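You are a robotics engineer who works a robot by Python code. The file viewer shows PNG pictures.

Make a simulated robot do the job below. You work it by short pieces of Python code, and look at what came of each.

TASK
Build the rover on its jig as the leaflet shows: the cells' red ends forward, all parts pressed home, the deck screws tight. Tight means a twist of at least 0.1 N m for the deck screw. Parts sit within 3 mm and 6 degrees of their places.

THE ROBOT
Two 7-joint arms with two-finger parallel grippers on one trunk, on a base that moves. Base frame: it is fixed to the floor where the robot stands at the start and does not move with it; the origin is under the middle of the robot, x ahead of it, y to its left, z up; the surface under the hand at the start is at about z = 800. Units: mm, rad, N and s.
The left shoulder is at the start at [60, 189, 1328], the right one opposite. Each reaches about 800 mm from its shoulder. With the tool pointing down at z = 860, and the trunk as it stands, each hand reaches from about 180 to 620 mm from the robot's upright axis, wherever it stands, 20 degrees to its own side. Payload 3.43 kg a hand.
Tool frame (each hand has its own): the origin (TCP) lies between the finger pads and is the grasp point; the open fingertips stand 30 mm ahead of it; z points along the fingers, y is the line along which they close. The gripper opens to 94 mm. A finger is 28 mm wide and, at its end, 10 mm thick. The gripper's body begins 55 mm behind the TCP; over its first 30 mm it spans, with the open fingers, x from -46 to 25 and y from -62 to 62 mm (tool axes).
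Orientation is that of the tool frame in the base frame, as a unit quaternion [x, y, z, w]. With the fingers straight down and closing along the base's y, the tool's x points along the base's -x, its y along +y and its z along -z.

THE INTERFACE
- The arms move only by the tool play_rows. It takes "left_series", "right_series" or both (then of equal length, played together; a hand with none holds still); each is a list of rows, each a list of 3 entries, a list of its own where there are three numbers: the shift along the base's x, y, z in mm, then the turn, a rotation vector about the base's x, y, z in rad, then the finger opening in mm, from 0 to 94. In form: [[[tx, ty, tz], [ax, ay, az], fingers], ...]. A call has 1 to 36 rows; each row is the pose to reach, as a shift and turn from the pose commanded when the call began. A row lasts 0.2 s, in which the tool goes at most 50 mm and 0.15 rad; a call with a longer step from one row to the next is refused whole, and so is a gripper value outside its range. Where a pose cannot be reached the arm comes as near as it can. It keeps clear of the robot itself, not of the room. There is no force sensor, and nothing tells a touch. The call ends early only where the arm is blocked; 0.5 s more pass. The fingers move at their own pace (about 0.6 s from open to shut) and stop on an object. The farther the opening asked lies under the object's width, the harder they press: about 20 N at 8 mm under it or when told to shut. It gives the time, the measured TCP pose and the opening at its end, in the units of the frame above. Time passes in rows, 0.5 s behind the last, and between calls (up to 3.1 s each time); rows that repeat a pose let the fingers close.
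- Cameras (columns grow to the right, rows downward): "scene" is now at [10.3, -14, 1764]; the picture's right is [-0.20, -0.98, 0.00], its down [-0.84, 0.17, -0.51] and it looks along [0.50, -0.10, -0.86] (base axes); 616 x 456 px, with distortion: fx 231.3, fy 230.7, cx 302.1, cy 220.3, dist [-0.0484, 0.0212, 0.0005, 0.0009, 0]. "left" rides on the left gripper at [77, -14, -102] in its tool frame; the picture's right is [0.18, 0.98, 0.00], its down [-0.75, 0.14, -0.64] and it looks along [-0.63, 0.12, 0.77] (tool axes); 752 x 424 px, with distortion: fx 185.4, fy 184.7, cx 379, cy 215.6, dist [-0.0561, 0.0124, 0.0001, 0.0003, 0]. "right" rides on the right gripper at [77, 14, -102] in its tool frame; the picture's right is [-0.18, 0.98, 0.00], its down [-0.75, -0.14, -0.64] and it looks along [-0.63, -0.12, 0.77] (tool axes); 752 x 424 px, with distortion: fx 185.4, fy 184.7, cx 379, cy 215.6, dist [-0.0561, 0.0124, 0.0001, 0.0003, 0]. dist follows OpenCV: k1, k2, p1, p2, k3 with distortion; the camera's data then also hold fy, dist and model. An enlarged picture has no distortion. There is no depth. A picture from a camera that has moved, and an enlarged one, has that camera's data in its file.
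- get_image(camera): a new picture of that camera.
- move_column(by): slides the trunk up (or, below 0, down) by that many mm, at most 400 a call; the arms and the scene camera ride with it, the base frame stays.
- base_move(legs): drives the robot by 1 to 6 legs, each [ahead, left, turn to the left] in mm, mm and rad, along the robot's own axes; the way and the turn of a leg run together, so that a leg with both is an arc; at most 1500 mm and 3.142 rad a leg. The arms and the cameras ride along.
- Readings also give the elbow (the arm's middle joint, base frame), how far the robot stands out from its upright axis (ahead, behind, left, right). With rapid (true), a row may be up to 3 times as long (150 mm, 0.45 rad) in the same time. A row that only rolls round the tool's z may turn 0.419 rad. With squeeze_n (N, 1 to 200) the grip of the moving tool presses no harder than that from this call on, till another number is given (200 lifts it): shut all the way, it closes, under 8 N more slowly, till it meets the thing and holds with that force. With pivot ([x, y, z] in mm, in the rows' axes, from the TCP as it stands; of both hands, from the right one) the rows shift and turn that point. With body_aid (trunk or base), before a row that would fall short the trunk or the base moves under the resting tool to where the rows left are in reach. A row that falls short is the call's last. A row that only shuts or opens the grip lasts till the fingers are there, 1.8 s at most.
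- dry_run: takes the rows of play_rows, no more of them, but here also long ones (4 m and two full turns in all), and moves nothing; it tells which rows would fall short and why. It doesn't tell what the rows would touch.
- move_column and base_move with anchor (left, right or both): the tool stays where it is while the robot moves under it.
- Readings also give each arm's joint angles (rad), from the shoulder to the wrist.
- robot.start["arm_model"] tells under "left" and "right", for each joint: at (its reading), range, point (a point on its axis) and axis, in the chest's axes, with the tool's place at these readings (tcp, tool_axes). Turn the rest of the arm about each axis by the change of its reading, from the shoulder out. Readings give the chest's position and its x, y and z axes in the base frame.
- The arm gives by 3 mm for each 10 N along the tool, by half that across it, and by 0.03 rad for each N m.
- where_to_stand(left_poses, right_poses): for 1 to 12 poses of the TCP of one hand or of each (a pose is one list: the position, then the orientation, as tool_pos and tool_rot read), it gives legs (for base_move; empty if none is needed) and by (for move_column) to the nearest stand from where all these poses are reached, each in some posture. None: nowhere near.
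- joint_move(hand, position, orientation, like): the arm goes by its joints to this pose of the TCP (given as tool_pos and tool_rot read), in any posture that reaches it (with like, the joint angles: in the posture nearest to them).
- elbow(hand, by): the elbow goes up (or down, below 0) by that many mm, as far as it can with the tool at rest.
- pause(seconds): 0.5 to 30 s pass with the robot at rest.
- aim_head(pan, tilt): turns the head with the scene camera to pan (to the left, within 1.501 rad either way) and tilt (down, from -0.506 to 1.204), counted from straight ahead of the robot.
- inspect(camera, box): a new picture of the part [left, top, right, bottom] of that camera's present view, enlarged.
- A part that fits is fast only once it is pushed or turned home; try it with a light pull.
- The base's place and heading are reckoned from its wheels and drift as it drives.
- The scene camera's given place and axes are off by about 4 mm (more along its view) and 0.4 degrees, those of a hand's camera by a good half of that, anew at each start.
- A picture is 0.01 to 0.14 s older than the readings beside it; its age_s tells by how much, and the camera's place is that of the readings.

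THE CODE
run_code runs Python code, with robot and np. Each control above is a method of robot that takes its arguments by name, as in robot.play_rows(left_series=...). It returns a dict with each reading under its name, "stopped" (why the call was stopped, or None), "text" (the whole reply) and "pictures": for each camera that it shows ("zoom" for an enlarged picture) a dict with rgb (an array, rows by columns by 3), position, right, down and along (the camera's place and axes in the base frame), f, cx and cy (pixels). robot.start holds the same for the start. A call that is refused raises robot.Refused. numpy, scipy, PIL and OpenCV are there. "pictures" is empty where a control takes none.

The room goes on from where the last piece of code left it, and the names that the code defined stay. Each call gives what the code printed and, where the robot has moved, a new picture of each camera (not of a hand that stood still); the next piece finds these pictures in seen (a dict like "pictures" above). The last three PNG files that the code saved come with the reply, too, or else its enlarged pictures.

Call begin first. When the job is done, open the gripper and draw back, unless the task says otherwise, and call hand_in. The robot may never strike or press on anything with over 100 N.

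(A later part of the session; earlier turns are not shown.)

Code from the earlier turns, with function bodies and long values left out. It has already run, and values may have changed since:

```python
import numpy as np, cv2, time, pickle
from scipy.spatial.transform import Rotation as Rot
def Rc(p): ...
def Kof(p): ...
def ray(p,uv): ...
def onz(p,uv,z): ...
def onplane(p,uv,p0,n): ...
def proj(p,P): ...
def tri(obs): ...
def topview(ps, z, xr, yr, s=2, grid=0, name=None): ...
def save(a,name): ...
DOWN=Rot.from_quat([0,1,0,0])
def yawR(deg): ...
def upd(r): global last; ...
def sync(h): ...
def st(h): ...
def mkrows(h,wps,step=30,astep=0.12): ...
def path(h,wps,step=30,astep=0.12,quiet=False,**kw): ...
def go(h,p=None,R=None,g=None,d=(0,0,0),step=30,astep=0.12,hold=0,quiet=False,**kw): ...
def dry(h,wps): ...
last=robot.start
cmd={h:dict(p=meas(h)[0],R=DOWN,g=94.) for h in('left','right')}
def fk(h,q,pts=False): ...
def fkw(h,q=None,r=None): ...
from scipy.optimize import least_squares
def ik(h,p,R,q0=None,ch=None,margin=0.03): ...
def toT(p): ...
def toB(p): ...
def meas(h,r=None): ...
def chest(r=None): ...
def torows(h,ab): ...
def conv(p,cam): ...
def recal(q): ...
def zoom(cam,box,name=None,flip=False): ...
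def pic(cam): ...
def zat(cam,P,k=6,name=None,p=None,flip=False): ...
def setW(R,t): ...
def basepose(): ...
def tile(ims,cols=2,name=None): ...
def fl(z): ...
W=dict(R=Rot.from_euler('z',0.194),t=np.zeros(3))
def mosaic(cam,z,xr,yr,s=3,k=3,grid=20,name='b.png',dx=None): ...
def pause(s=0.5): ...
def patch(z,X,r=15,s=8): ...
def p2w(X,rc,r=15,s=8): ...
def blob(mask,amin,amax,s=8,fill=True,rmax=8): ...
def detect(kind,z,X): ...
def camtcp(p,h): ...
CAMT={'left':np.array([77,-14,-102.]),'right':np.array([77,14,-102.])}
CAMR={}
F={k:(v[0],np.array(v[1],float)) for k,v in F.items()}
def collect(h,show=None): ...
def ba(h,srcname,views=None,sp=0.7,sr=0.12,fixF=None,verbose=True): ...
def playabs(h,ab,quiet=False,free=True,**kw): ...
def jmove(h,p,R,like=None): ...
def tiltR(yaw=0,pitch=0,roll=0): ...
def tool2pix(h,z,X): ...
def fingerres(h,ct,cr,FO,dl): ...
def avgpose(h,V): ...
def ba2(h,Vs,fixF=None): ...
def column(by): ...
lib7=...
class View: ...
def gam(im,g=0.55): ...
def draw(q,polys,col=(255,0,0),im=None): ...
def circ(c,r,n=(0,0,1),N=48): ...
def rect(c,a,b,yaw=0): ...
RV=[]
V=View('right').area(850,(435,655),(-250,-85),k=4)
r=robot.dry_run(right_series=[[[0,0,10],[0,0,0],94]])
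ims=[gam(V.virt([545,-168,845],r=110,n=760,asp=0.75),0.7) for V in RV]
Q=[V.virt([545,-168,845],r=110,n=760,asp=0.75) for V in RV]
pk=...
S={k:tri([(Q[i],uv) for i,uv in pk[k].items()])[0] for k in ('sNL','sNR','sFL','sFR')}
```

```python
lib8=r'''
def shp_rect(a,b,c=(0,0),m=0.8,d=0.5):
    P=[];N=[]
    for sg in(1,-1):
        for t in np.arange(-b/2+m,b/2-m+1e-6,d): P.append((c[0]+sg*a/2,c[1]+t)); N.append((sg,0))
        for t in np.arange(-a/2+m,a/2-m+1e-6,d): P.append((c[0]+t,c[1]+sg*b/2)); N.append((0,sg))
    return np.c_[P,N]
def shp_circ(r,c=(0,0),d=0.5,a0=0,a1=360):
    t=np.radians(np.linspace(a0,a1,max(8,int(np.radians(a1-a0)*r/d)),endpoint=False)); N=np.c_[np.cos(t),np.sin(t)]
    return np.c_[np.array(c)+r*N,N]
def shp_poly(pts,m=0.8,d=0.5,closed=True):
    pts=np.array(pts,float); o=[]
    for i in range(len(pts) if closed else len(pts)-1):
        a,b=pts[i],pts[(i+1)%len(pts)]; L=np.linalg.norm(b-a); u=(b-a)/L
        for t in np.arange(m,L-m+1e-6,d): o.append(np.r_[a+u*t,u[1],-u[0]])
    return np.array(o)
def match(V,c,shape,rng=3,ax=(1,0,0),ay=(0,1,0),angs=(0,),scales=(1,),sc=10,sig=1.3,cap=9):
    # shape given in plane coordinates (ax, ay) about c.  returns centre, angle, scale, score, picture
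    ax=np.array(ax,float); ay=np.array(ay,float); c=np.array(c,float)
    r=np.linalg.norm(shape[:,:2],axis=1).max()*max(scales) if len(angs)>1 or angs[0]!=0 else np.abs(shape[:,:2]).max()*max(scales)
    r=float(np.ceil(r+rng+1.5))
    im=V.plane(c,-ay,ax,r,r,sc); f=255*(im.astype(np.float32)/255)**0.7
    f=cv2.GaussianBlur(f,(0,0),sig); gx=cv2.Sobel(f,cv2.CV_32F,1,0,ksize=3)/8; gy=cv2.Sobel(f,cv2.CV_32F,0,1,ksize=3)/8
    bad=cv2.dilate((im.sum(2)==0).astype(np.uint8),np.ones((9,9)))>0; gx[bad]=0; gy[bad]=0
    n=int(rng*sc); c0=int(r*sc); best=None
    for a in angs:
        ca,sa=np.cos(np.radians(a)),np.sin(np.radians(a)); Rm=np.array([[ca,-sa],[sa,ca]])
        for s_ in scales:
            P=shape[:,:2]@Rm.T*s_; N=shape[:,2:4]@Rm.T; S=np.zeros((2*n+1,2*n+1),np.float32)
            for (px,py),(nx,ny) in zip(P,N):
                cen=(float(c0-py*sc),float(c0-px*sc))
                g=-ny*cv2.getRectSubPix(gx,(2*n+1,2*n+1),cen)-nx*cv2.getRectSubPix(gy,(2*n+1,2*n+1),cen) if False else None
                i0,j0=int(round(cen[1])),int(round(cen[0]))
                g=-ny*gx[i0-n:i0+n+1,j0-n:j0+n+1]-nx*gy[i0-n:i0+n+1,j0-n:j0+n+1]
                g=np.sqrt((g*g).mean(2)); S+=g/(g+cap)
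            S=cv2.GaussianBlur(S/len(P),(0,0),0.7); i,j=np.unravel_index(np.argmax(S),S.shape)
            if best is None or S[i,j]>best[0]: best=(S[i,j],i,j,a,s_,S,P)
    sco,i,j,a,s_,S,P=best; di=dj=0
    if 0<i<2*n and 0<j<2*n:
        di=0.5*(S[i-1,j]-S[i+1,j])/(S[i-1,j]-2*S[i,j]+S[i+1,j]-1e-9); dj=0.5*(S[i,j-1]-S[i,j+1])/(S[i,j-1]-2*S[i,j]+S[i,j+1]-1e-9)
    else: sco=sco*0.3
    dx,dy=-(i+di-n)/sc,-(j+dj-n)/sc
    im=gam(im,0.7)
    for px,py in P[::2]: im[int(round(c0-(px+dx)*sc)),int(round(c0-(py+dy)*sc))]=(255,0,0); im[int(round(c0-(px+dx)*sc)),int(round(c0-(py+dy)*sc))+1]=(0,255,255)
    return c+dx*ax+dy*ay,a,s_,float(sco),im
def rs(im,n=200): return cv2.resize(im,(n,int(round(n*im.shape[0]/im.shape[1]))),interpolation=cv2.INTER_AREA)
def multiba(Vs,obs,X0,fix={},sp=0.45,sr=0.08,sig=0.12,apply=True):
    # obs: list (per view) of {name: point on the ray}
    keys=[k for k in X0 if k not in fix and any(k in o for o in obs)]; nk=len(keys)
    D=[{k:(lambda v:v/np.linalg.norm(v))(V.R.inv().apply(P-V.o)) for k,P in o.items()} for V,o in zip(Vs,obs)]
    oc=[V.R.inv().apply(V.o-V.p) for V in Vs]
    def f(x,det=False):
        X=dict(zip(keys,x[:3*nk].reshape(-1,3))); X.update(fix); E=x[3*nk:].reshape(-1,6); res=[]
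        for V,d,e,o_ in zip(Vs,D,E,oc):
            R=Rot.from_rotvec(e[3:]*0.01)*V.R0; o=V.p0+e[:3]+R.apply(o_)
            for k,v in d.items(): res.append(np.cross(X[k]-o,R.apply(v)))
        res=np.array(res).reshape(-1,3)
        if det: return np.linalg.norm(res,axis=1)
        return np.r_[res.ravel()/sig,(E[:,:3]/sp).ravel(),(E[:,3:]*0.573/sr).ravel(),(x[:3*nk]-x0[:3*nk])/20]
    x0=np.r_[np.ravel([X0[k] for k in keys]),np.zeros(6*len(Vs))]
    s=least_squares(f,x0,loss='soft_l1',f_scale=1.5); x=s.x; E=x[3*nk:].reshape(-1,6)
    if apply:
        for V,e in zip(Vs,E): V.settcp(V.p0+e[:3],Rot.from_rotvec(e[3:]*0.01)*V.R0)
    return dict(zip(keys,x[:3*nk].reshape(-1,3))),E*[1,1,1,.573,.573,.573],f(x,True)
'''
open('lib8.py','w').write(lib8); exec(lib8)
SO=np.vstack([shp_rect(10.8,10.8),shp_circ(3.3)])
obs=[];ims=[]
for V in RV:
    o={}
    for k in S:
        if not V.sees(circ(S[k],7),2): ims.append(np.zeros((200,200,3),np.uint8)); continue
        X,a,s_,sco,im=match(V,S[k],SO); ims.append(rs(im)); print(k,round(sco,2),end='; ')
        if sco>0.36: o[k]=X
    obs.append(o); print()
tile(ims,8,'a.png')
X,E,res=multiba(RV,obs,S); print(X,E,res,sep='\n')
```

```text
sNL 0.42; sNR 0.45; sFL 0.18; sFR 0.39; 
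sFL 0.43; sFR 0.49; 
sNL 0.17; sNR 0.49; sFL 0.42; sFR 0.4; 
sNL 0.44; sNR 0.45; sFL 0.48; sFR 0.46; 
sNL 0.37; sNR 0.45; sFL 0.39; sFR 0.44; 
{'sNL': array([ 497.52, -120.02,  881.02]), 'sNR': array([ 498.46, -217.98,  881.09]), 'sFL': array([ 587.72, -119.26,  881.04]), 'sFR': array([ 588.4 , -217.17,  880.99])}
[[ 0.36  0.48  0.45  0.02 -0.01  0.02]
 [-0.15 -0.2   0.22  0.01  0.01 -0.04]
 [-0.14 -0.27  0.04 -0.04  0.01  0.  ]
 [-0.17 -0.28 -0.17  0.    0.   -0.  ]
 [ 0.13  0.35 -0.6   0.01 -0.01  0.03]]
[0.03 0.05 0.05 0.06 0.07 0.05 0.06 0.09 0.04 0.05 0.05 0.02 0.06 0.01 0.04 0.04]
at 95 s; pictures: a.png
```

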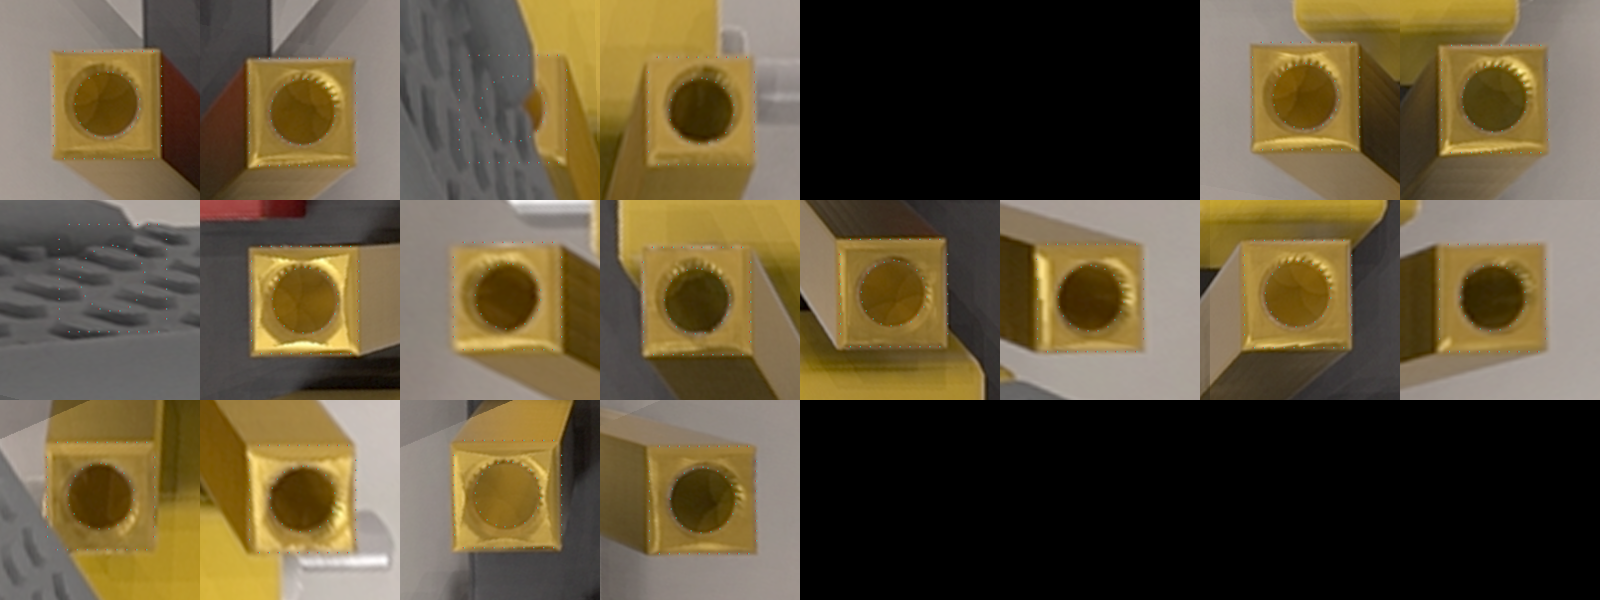

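```python
def rigid2(A,B):
    # B ~ R A + t, about z only
    A=np.array(A,float);B=np.array(B,float); a=A-A.mean(0); b=B-B.mean(0)
    th=np.arctan2((a[:,0]*b[:,1]-a[:,1]*b[:,0]).sum(),(a[:,0]*b[:,0]+a[:,1]*b[:,1]).sum()); R=Rot.from_euler('z',th)
    return R,B.mean(0)-R.apply(A.mean(0))
SN={'sNL':np.array([-45,49,881.]),'sNR':np.array([-45,-49,881.]),'sFL':np.array([45,49,881.]),'sFR':np.array([45,-49,881.])}
R_,t_=rigid2([SN[k] for k in SN],[X[k] for k in SN]); print(np.degrees(R_.as_rotvec()),t_); t_[2]=0
def reframe(R_,t_,views=()):
    # old = R_ new + t_
    setW(W['R']*R_,W['R'].apply(t_)+W['t'])
    for V in views:
        V.p0=R_.inv().apply(V.p0-t_); V.R0=R_.inv()*V.R0; V.settcp(R_.inv().apply(V.p-t_),R_.inv()*V.R)
reframe(R_,t_,RV)
F={k:(v[0],R_.inv().apply(v[1]-t_)) for k,v in F.items()}; print(F)
print(basepose())
Q=[V.virt([0,0,845],r=110,n=760,asp=0.75) for V in RV]
def tq(d): return tri([(Qo[i],uv) for i,uv in d.items()])
# views of vertical planes
a=gam(RV[0].plane([35,0,848],[0,-1,0],[0,0,1],50,20,7,5)); b=gam(RV[4].plane([-35,0,848],[0,1,0],[0,0,1],50,20,7,5))
c=gam(RV[3].plane([0,0,848],[-1,0,0],[0,0,1],50,20,7,5)); d=gam(RV[2].plane([0,0,848],[1,0,0],[0,0,1],50,20,7,5))
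tile([a,b,c,d],2,'a.png')
tile([gam(RV[i].plane([0,0,853],[0,-1,0],[1,0,0],50,42,7,5),0.45) for i in (0,3,2,4)],2,'b.png')
```

```text
[0.   0.   0.48] [ 543.02 -168.61    0.03]
{'tri': ('tri', array([   1.34, -255.82,  820.45])), 'h1': ('hole', array([   4.3 , -278.87,  817.36])), 'h2': ('hole', array([  94.18, -278.94,  817.41])), 'h3': ('hole', array([   4.3 , -180.94,  817.37])), 'h4': ('hole', array([  94.29, -180.94,  817.47])), 'w1': ('ring', array([ 148.55, -348.08,  826.12])), 'w2': ('ring', array([ 239.11, -242.64,  826.11])), 'w3': ('ring', array([ 269.93, -131.9 ,  826.27]))}
(array([-388.11,    7.25]), np.float64(-0.004456744781608929))
at 95 s; pictures: a.png, b.png
```

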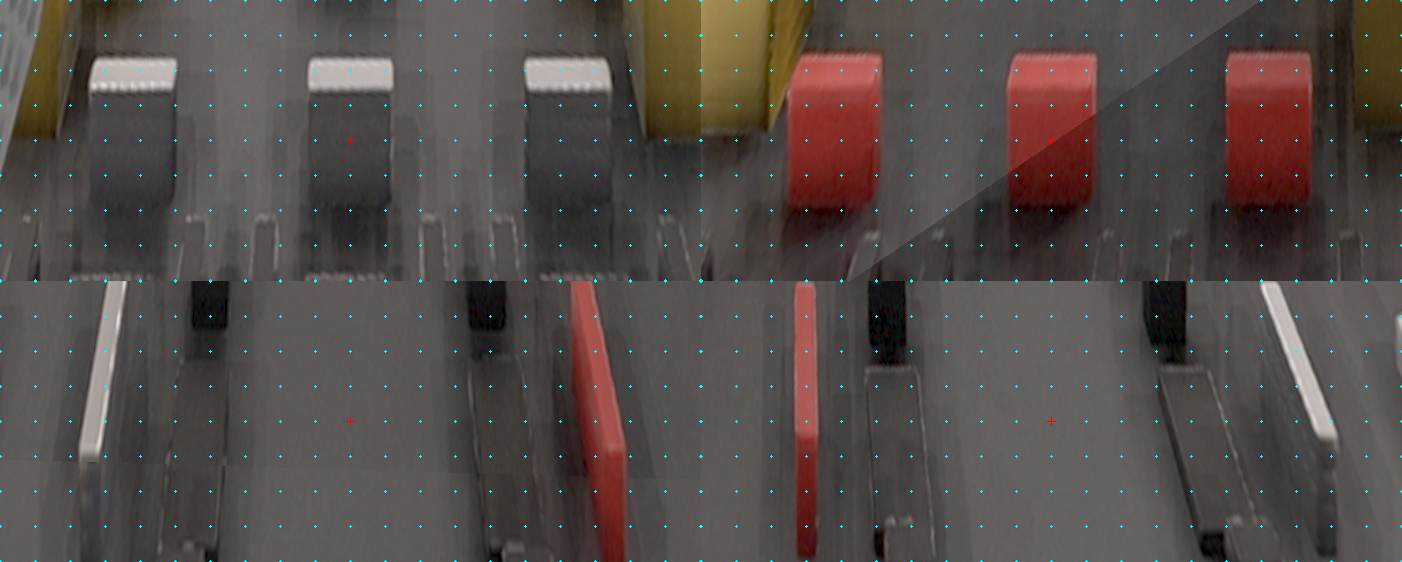

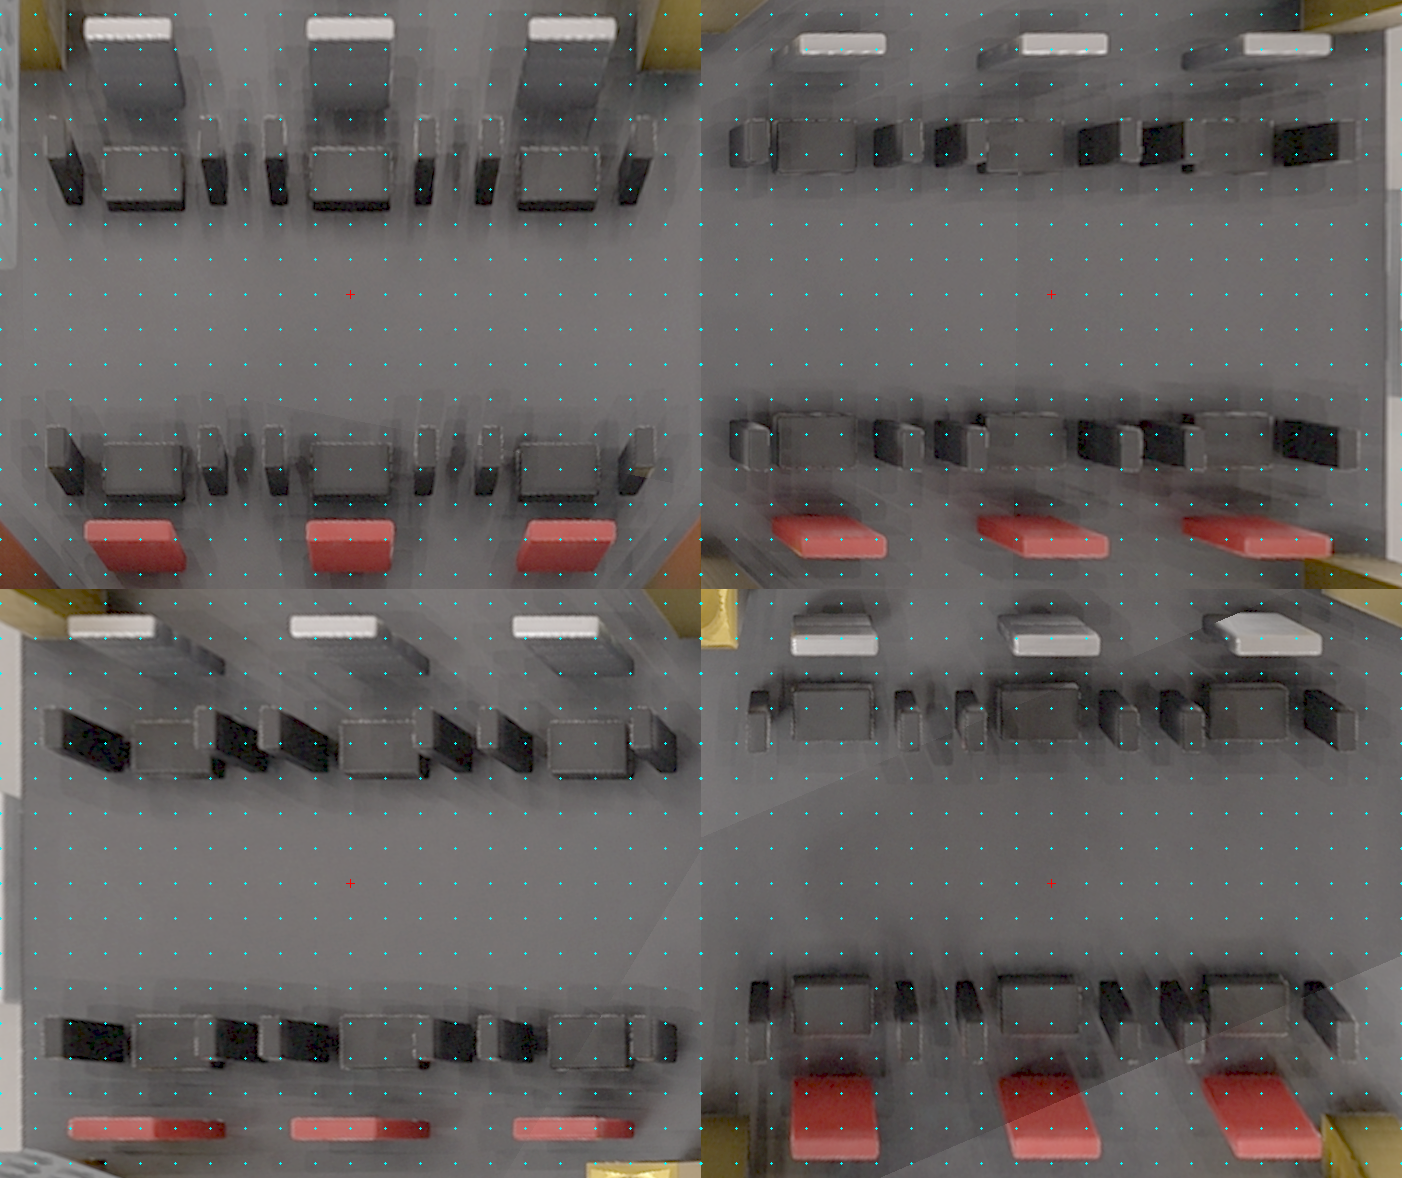

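```python
lib9=r'''
_playabs=playabs
def playabs(h,ab,quiet=False,free=True,check=True,**kw):
    if check and len(ab)<=36 and all((a[1]*cmd[h]['R'].inv()).magnitude()<2.9 for a in ab):
        d=robot.dry_run(**{h+'_series':torows(h,ab)})
        if 'every row is in reach' not in d['text']: print('DRY:',d['text']); raise RuntimeError('dry')
    return _playabs(h,ab,quiet,free,**kw)
def noimg():
    save(np.zeros((8,8,3),np.uint8),'n.png')
'''
open('lib9.py','w').write(lib9); exec(lib9)
go('right',p=[0,-60,960],R=yawR(-80),astep=0.14)
CV=[]
for p_,yaw in [([-108,-220,900],-90),([-108,-205,900],0),([-108,-190,900],90)]:
    go('right',p=np.array(p_)+[0,0,45 if not CV else 0],R=yawR(yaw),astep=0.14,quiet=True); go('right',p=p_)
    V=View('right').area(815,(-155,-60),(-255,-145),k=5); CV.append(V)
tile([gam(V.plane([-108,-200,815],[0,-1,0],[1,0,0],54,46,7,5),0.8) for V in CV]+[gam(CV[1].plane([-141,-200,815],[0,-1,0],[0,0,1],54,25,7,5),0.8)],2,'a.png')
```

```text
right meas [  0.93 -62.4  960.4 ] err [ 0.93 -2.4   0.4 ] roterr(deg) [ 0.08  0.24 -0.16] gap 94.0 stopped None t 96.8
right meas [-106.53 -221.85  901.  ] err [ 1.47 -1.85  1.  ] roterr(deg) [0.27 0.22 0.17] gap 94.0 stopped None t 100.2
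right meas [-105.71 -204.46  900.2 ] err [2.29 0.54 0.2 ] roterr(deg) [ 0.01  0.11 -0.12] gap 94.0 stopped None t 103.7
right meas [-105.97 -189.81  900.2 ] err [2.03 0.19 0.2 ] roterr(deg) [-0.07  0.09  0.01] gap 94.0 stopped None t 107.3
at 108 s; pictures: scene, right, a.png
```

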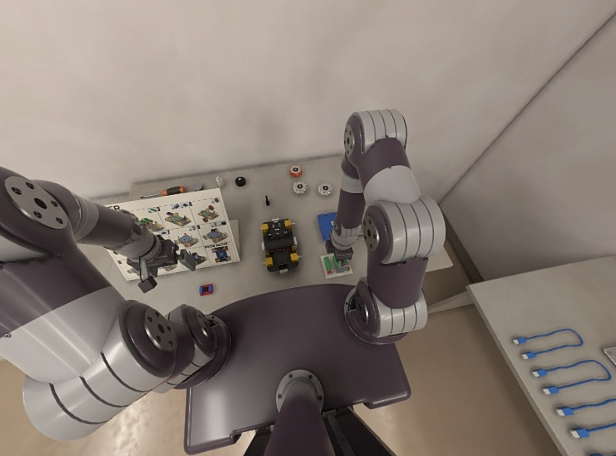

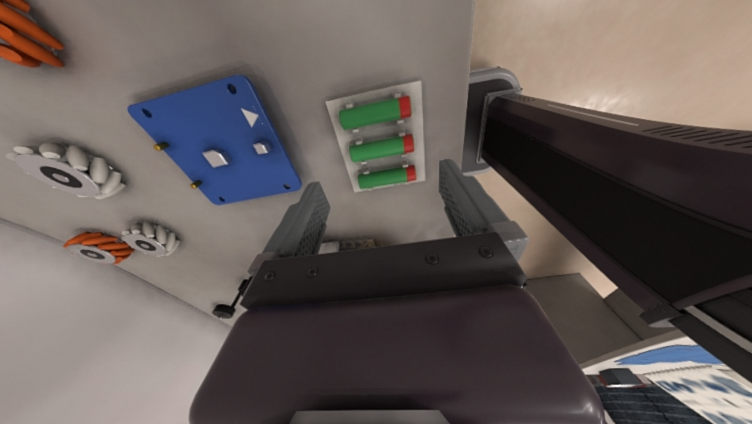

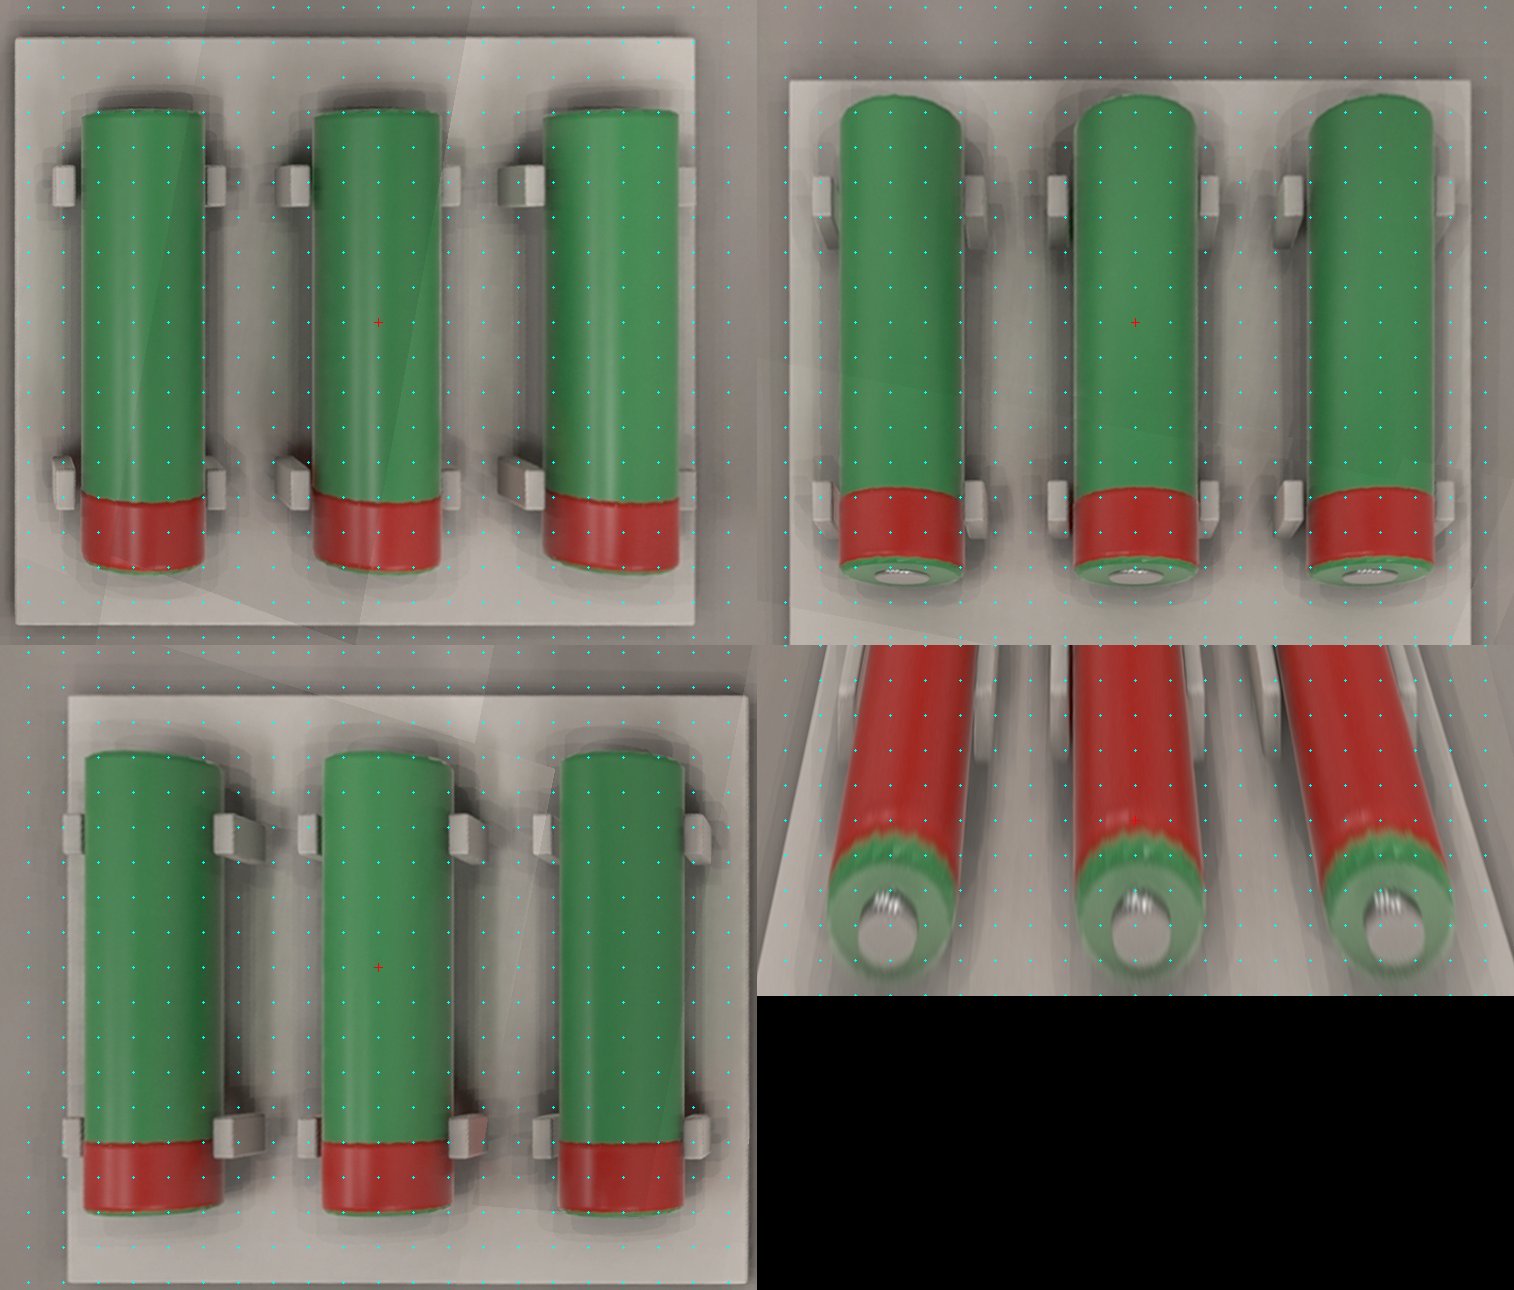

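```python
lib10=r'''
def est(h):
    pause(0.5); p=pic(h); pos,M=p['raw']; T=M*CAMR[h].inv(); m=meas(h)
    return (pos-T.apply(CAMT[h])+m[0])/2,T
def adopt(h,p,R=None,thr=0.25):
    cmd[h]['p']=np.array(p,float)
    if R is not None and np.degrees((R*cmd[h]['R'].inv()).magnitude())>thr: cmd[h]['R']=R
def goto(h,p,R=None,g=None,n=2,tol=0.6,**kw):
    R=R if R is not None else cmd[h]['R']; p=np.array(p,float)
    go(h,p=p,R=R,g=g,quiet=True,**kw)
    for i in range(n+1):
        e,T=est(h); adopt(h,e,T)
        if i==n or (np.linalg.norm(e-p)<tol and np.degrees((T*R.inv()).magnitude())<0.35): break
        go(h,p=p,R=R,quiet=True,check=False)
    cmd[h]['R']=R if np.degrees((cmd[h]['R']*R.inv()).magnitude())<0.35 else cmd[h]['R']
    print(h,'at',e,'off',e-p,'rot',np.degrees((T*R.inv()).as_rotvec()),'gap',last[h+'_finger_gap'])
    return e
def grip(h,g,sq=None,hold=2):
    kw={} if sq is None else dict(squeeze_n=sq)
    go(h,g=g,hold=hold,quiet=True,check=False,free=False,**kw); print(h,'gap',last[h+'_finger_gap'])
    return last[h+'_finger_gap']
LM={k:(v,SO,0.36) for k,v in SN.items()}
def loc(V,lm=None,rng=3,show=None,sp=0.6,sr=0.1,k=6):
    lm=lm or LM; o={}; ims=[]; sc={}
    for key,(X,shape,thr) in lm.items():
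        r=np.abs(shape[:,:2]).max()
        if not V.sees(circ(X,r),2): continue
        if hidden(V,X): continue
        V.cover([X],k,m=90)
        P,a,s_,sco,im=match(V,X,shape,rng); ims.append(rs(im,160)); sc[key]=round(sco,2)
        if sco>thr: o[key]=P
    if show and ims: tile(ims,8,show)
    if not o: print('loc: nothing',sc); return None
    X,E,res=multiba([V],[o],{},fix={k_:lm[k_][0] for k_ in o},sp=sp,sr=sr)
    print('loc',sc,'E',E[0],'res',res,'tcp',V.p,'rot',np.degrees((V.R*DOWN.inv()).as_rotvec()))
    return E[0]
def hidden(V,X):
    if V.h=='scene': return False
    o=V.R.inv().apply(V.o-V.p); x=V.R.inv().apply(np.array(X)-V.p); g=V.gap/2
    for t in np.linspace(0.1,1,150):
        q=o+(x-o)*t
        if abs(q[0])<13 and -55<q[2]<29 and g+1<abs(q[1])<g+(9 if q[2]>15 else 14): return True
        if -46<q[0]<22 and abs(q[1])<58 and -100<q[2]<-50: return True
    return False
def press(h,d,n=4,verbose=True):
    # step along d in n steps and report how far the tool followed
    d=np.array(d,float); u=d/np.linalg.norm(d); out=[]
    for i in range(n):
        go(h,d=d/n,quiet=True,free=False,check=False); e,T=est(h); lag=cmd[h]['p']-e; out.append(lag@u)
        if verbose: print('  cmd',cmd[h]['p'],'at',e,'lag',round(lag@u,1),'side',lag-(lag@u)*u,'rot',np.degrees((T*cmd[h]['R'].inv()).as_rotvec()),'gap',last[h+'_finger_gap'])
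    return out
'''
open('lib10.py','w').write(lib10); exec(lib10)
go('right',p=[-110.4,-200.6,900],R=DOWN,g=26,astep=0.14)
goto('right',[-110.4,-166.6,865])
V=View('right').area(815,(-150,-70),(-190,-145),k=5)
tile([V.virt([-115,-166.6,820],45,600,up=(1,0,0)),V.plane([-110.4,-166.6,813],[0,-1,0],[1,0,0],30,42,7,5)],2,'a.png')
```

```text
right meas [-109.52 -201.64  900.9 ] err [ 0.88 -1.04  0.9 ] roterr(deg) [-0.1   0.13 -0.12] gap 25.4 stopped None t 110.7
right at [-111.09 -165.05  864.95] off [-0.69  1.55 -0.05] rot [-0.06 -0.14 -0.2 ] gap 25.4
at 115 s; pictures: scene, right, a.png
```

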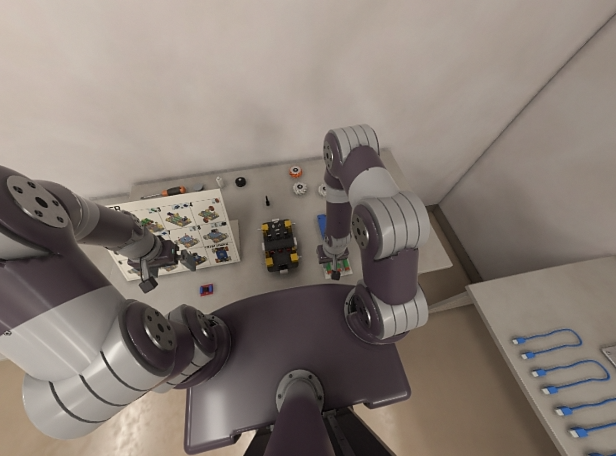

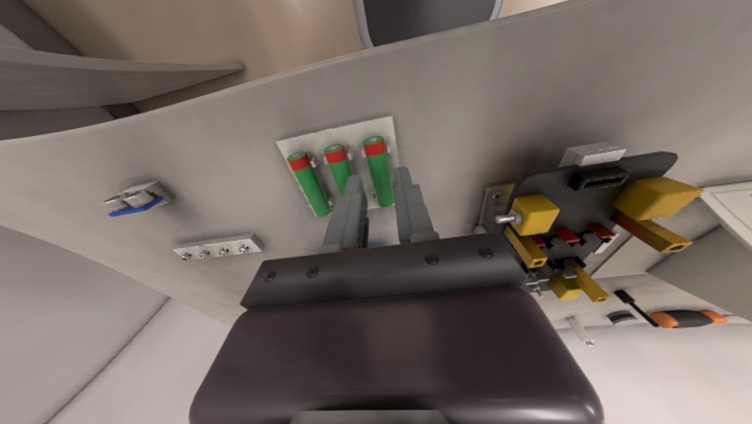

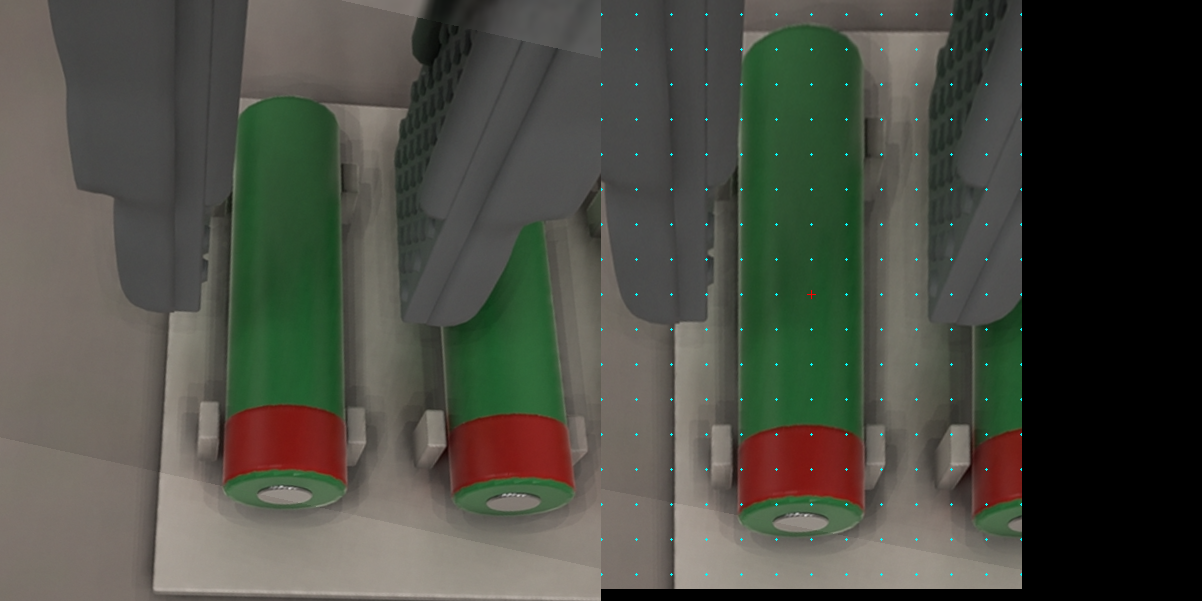

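```python
go('right',d=[0.7,0,-27],step=10)
grip('right',0)
V0=View('right')
go('right',d=[0,0,25],step=8)
V=View('right')
def toolview(V):
    # a copy of the view in the tool's own frame, turned so that 'fingers down' axes match the table's
    import copy
    U=copy.copy(V); U.ps=[dict(q) for q in V.ps]; U.full=[q for q,o in zip(U.ps,V.ps) if o is V.full][0]; U.settcp([0,0,0],DOWN); return U
V.cover([V.p+[x,0,-25] for x in (-33,-10,10,33)],6)
U=toolview(V)
q=U.virt([-5,0,-25],40,600,up=(1,0,0))
def cellwire(c): 
    c=np.array(c,float); return [circ(c+[-32.5,0,0],9,(1,0,0)),circ(c+[32.5,0,0],9,(1,0,0)),circ(c+[-33,0,0],4,(1,0,0))]
tile([draw(q,cellwire([0,0,-25]),(255,255,0)),U.plane([0,0,-25],[0,-1,0],[1,0,0],30,42,7,5)],2,'a.png')
```

```text
right meas [-111.23 -167.7   837.2 ] err [-0.84 -2.65 -0.75] roterr(deg) [-0.25 -0.2  -0.35] gap 25.6 stopped None t 115.6
right gap 16.9
right meas [-111.44 -166.74  862.7 ] err [-1.05 -1.68 -0.25] roterr(deg) [ 0.02  0.23 -0.01] gap 16.8 stopped None t 118.4
at 119 s; pictures: scene, right, a.png
```

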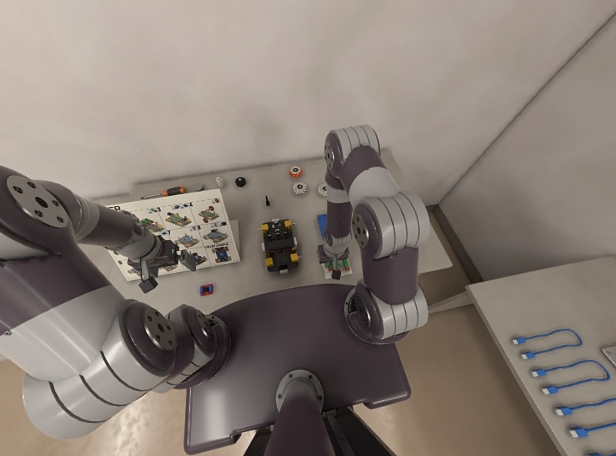

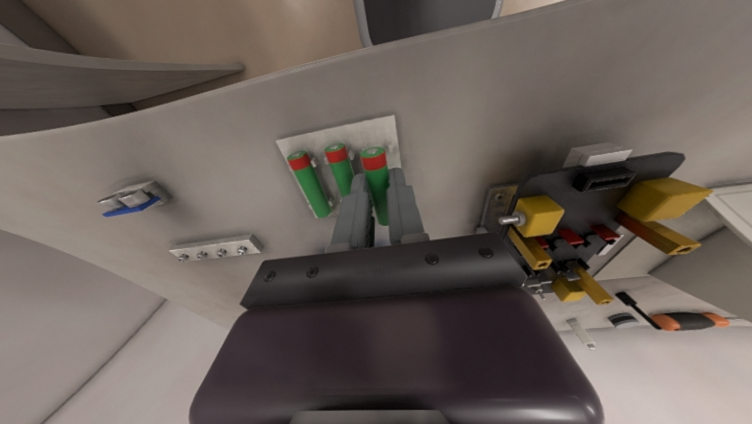

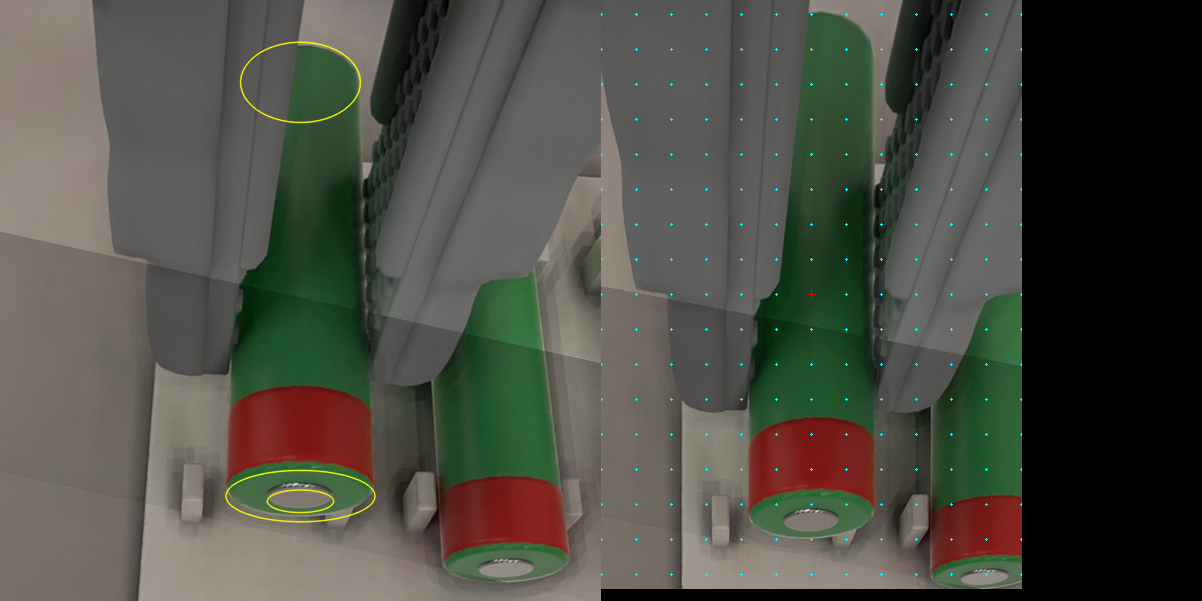

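```python
exec(lib10); 
open('lib11.py','w').write('''
import copy
def toolview(V):
    U=copy.copy(V); U.ps=[dict(q) for q in V.ps]; U.full=[q for q,o in zip(U.ps,V.ps) if o is V.full][0]; U.settcp([0,0,0],DOWN); return U
''')
path('right',[dict(d=[0,0,75]),dict(p=[0,31,938],R=DOWN),dict(p=[0,31,905],step=12)])
prev=None
for d in ([0,0,0],[1,0,0],[1,0,0],[-1,0,0],[-1,0,0],[0,1,0],[0,1,0],[0,-1,0],[0,-1,0],[0,0,-1],[0,0,-1],[0,0,1],[0,0,-5]):
    go('right',d=d,quiet=True,check=False); V=View('right'); 
    import io,contextlib
    with contextlib.redirect_stdout(io.StringIO()) as f_: loc(V,sp=1.0)
    if prev is None: print(f_.getvalue()); prev=1
    c=cmd['right']['p']; ct=V.p0*2-V.meas[0]
    print(d,'vis-cmd',V.p-c,'meas-vis',V.meas[0]-V.p,'cam-vis',ct-V.p,'fk-vis',fkw('right')[0]-V.p,'rot',np.degrees((V.R*DOWN.inv()).as_rotvec()))
noimg()
```

```text
right meas [ -1.81  28.2  904.8 ] err [-1.81 -2.8  -0.2 ] roterr(deg) [ 0.02  0.23 -0.01] gap 16.8 stopped None t 122.2
loc {'sNL': 0.43, 'sNR': 0.49, 'sFR': 0.47} E [ 0.44  0.36  0.57 -0.02  0.04  0.07] res [0.06 0.1  0.05] tcp [ -0.94  26.6  904.64] rot [0.06 0.21 0.06]

[0, 0, 0] vis-cmd [-0.94 -4.4  -0.36] meas-vis [-0.56 -0.91 -0.74] cam-vis [-0.32  0.19 -0.39] fk-vis [-4.52  0.46 -0.1 ] rot [0.06 0.21 0.06]
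[1, 0, 0] vis-cmd [-1.94 -4.4  -0.35] meas-vis [-0.57 -0.92 -0.75] cam-vis [-0.33  0.2  -0.4 ] fk-vis [-4.54  0.36 -0.11] rot [0.06 0.21 0.06]
[1, 0, 0] vis-cmd [-1.93 -3.54 -0.43] meas-vis [-0.84  1.34 -0.87] cam-vis [0.22 0.47 0.31] fk-vis [-3.37  0.91  1.28] rot [-0.    0.26  0.1 ]
[-1, 0, 0] vis-cmd [-2.45 -3.16 -0.38] meas-vis [-0.08  0.2  -0.52] cam-vis [-0.35  1.13  1.21] fk-vis [-3.54  0.82  0.7 ] rot [0.01 0.29 0.11]
[-1, 0, 0] vis-cmd [-1.53 -3.1   0.4 ] meas-vis [-0.97 -0.07 -0.2 ] cam-vis [-0.2  -0.03 -0.4 ] fk-vis [-3.55  0.71  1.25] rot [-0.12  0.28  0.05]
[0, 1, 0] vis-cmd [-2.48 -2.96 -0.48] meas-vis [-0.31 -0.13 -0.62] cam-vis [-0.11  0.42  0.01] fk-vis [-3.71  0.7   0.25] rot [0.03 0.24 0.09]
[0, 1, 0] vis-cmd [-2.45 -2.84 -1.49] meas-vis [-1.86  0.29  1.19] cam-vis [-0.05  0.03 -0.8 ] fk-vis [-3.8   0.47  0.44] rot [-0.03  0.31  0.1 ]
[0, -1, 0] vis-cmd [-2.46 -1.84 -1.51] meas-vis [-1.84  0.29  1.21] cam-vis [-0.04  0.02 -0.79] fk-vis [-3.76  0.56  0.46] rot [-0.03  0.32  0.1 ]
[0, -1, 0] vis-cmd [-1.4  -2.69 -1.56] meas-vis [-0.57 -0.89 -1.14] cam-vis [-0.54 -0.03 -0.73] fk-vis [-3.58  0.36  0.51] rot [-0.    0.25  0.07]
[0, 0, -1] vis-cmd [-2.3  -2.45 -0.56] meas-vis [-1.29 -0.6  -0.54] cam-vis [-0.34  0.98  0.31] fk-vis [-2.97  0.85  0.89] rot [0.01 0.23 0.12]
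[0, 0, -1] vis-cmd [-2.38 -2.39 -0.58] meas-vis [ 0.74  0.88 -0.42] cam-vis [ 0.28  0.67 -0.17] fk-vis [-3.65  1.22  1.13] rot [0.01 0.28 0.07]
[0, 0, 1] vis-cmd [-1.76 -3.53 -1.58] meas-vis [-0.31 -0.55 -1.12] cam-vis [-0.85  0.    0.57] fk-vis [-3.42  1.15  1.14] rot [0.04 0.2  0.08]
[0, 0, -5] vis-cmd [-1.88 -3.27 -0.33] meas-vis [-0.27  0.33 -0.87] cam-vis [-0.63  1.19  0.14] fk-vis [-3.87  0.51  0.32] rot [-0.02  0.24  0.08]
at 135 s; pictures: scene, right, n.png
```

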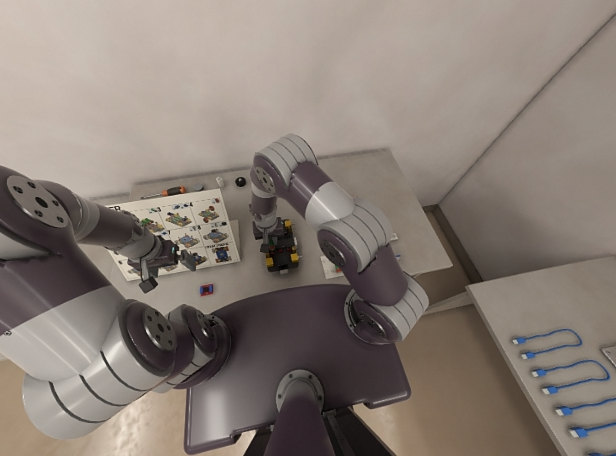

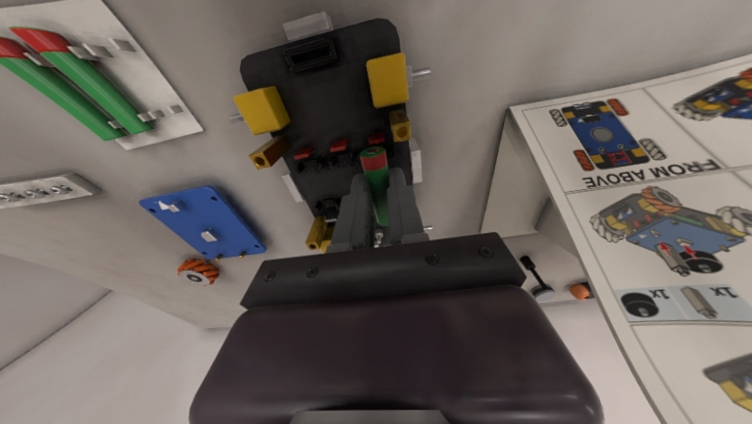

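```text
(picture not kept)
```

```python
lib12=r'''
import io,contextlib
def qloc(V,**kw):
    with contextlib.redirect_stdout(io.StringIO()) as f_: E=loc(V,**kw)
    V.msg=f_.getvalue().strip()
    return E
def look(h,lm=None,rng=3,sp=1.0,show=None):
    V=View(h); E=qloc(V,lm=lm,rng=rng,sp=sp,show=show)
    if E is None: print(V.msg); raise RuntimeError('no landmarks')
    return V
def servo(h,p,R=None,off=(0,0,0),tol=(0.4,0.4,1.0),atol=0.3,n=8,lm=None,rng=3,first=True,step=12,gain=0.9):
    # bring the point off (tool frame) to p
    R=R if R is not None else cmd[h]['R']; p=np.array(p,float); off=np.array(off,float); tol=np.array(tol,float)*np.ones(3)
    if first: go(h,p=p-R.apply(off),R=R,quiet=True,step=step)
    for i in range(n+1):
        V=look(h,lm,rng); e=p-(V.p+V.R.apply(off)); ea=(R*V.R.inv()); ad=np.degrees(ea.magnitude())
        if ((np.abs(e)<tol).all() and ad<atol) or i==n: break
        if np.linalg.norm(e)>12: print(V.msg); raise RuntimeError('large error')
        Rn=ea*cmd[h]['R'] if ad>atol*0.8 else cmd[h]['R']
        dd=e*np.where(np.abs(e)>tol*0.6,gain,0.3)
        if ad>atol*0.8: dd=dd+V.R.apply(off)-(ea*V.R).apply(off)
        go(h,d=dd,R=Rn,quiet=True,check=False)
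    cmd[h]['p']=V.p.copy(); cmd[h]['R']=V.R
    print('servo',i,'err',-e,'rot',np.degrees(ea.inv().as_rotvec()),'tcp',V.p,V.msg.split(' E ')[0],'gap',V.gap)
    return V
def push(h,ds,lm=None,rng=3,step=4,useloc=True):
    out=[]
    for d in ds:
        d=np.array(d,float); u=d/np.linalg.norm(d)
        go(h,d=d,quiet=True,free=False,check=False,step=step); V=View(h)
        if useloc: qloc(V,lm=lm,rng=rng,sp=1.0)
        lag=cmd[h]['p']-V.p; out.append(V)
        print('  cmd',cmd[h]['p'],'at',V.p,'lag',round(lag@u,1),'side',-(lag-(lag@u)*u),'rot',np.degrees((V.R*cmd[h]['R'].inv()).as_rotvec()),'gap',V.gap)
    return V
'''
open('lib12.py','w').write(lib12); exec(lib12)
adopt('right',V.p)
V=servo('right',[-0.2,31,894],DOWN)
V=push('right',[[0,0,-4],[0,0,-4]])
V.cover([[-33,31,855],[-20,31,850],[33,31,857]],6)
save(gam(V.virt([-10,31,855],40,700,up=(1,0,0)),0.6),'a.png')
```

```text
servo 0 err [ 0.36 -0.19 -0.74] rot [0.   0.28 0.06] tcp [  0.16  30.81 893.26] loc {'sNL': 0.4, 'sNR': 0.48, 'sFR': 0.44} gap 16.8
  cmd [  0.16  30.81 889.26] at [ -0.61  31.86 889.64] lag 0.4 side [-0.77  1.06 -0.  ] rot [ 0.03 -0.04  0.09] gap 16.8
  cmd [  0.16  30.81 885.26] at [ -0.82  31.67 886.25] lag 1.0 side [-0.98  0.86 -0.  ] rot [-0.09 -0.11  0.02] gap 16.8
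at 139 s; pictures: scene, right, a.png
```

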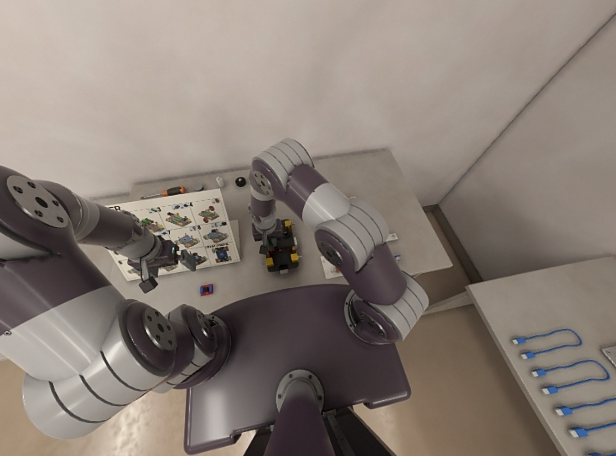

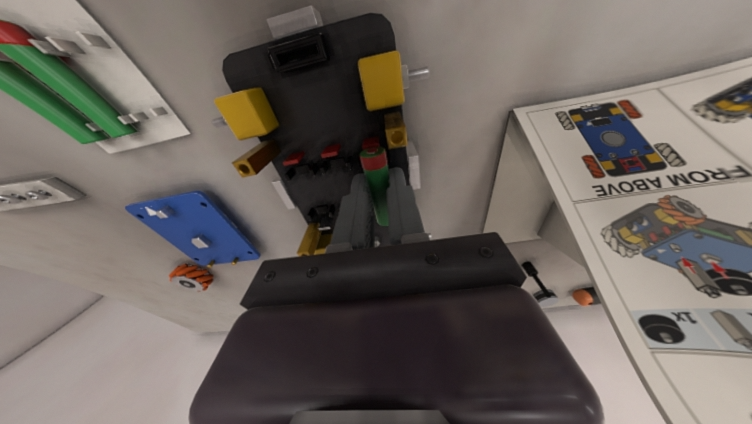

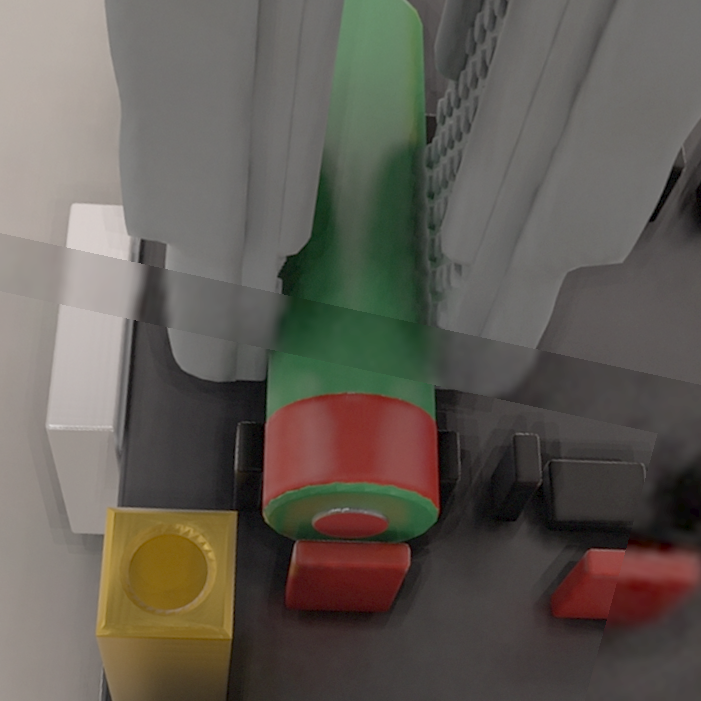

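```python
V=push('right',[[0.3,-0.4,-3],[0,0,-3],[0,0,-3],[0,0,-2],[0,0,-2]])
V.cover([[-33,31,855],[-20,31,850],[33,31,857],[-5,31,860]],6)
U=toolview(V);q=U.virt([-5,0,-25],40,600,up=(1,0,0))
tile([gam(V.virt([-10,31,855],40,600,up=(1,0,0)),0.6),draw(q,cellwire([0.4,0,-25]),(255,255,0))],2,'a.png')
```

```text
cmd [  0.46  30.41 882.26] at [ -0.75  31.37 885.31] lag 3.3 side [-0.89  0.53 -0.16] rot [-0.04 -0.13  0.03] gap 16.8
  cmd [  0.46  30.41 879.26] at [ -0.74  31.18 881.77] lag 2.5 side [-1.19  0.77 -0.  ] rot [-0.01 -0.01  0.04] gap 16.8
  cmd [  0.46  30.41 876.26] at [ -0.73  31.12 879.74] lag 3.5 side [-1.19  0.72 -0.  ] rot [-0.01 -0.2   0.02] gap 16.8
  cmd [  0.46  30.41 874.26] at [ -0.84  31.16 879.51] lag 5.3 side [-1.3   0.76 -0.  ] rot [-0.04 -0.21  0.05] gap 16.8
  cmd [  0.46  30.41 872.26] at [ -0.77  31.26 879.3 ] lag 7.0 side [-1.23  0.86 -0.  ] rot [-0.15 -0.16  0.06] gap 16.6
at 143 s; pictures: scene, right, a.png
```

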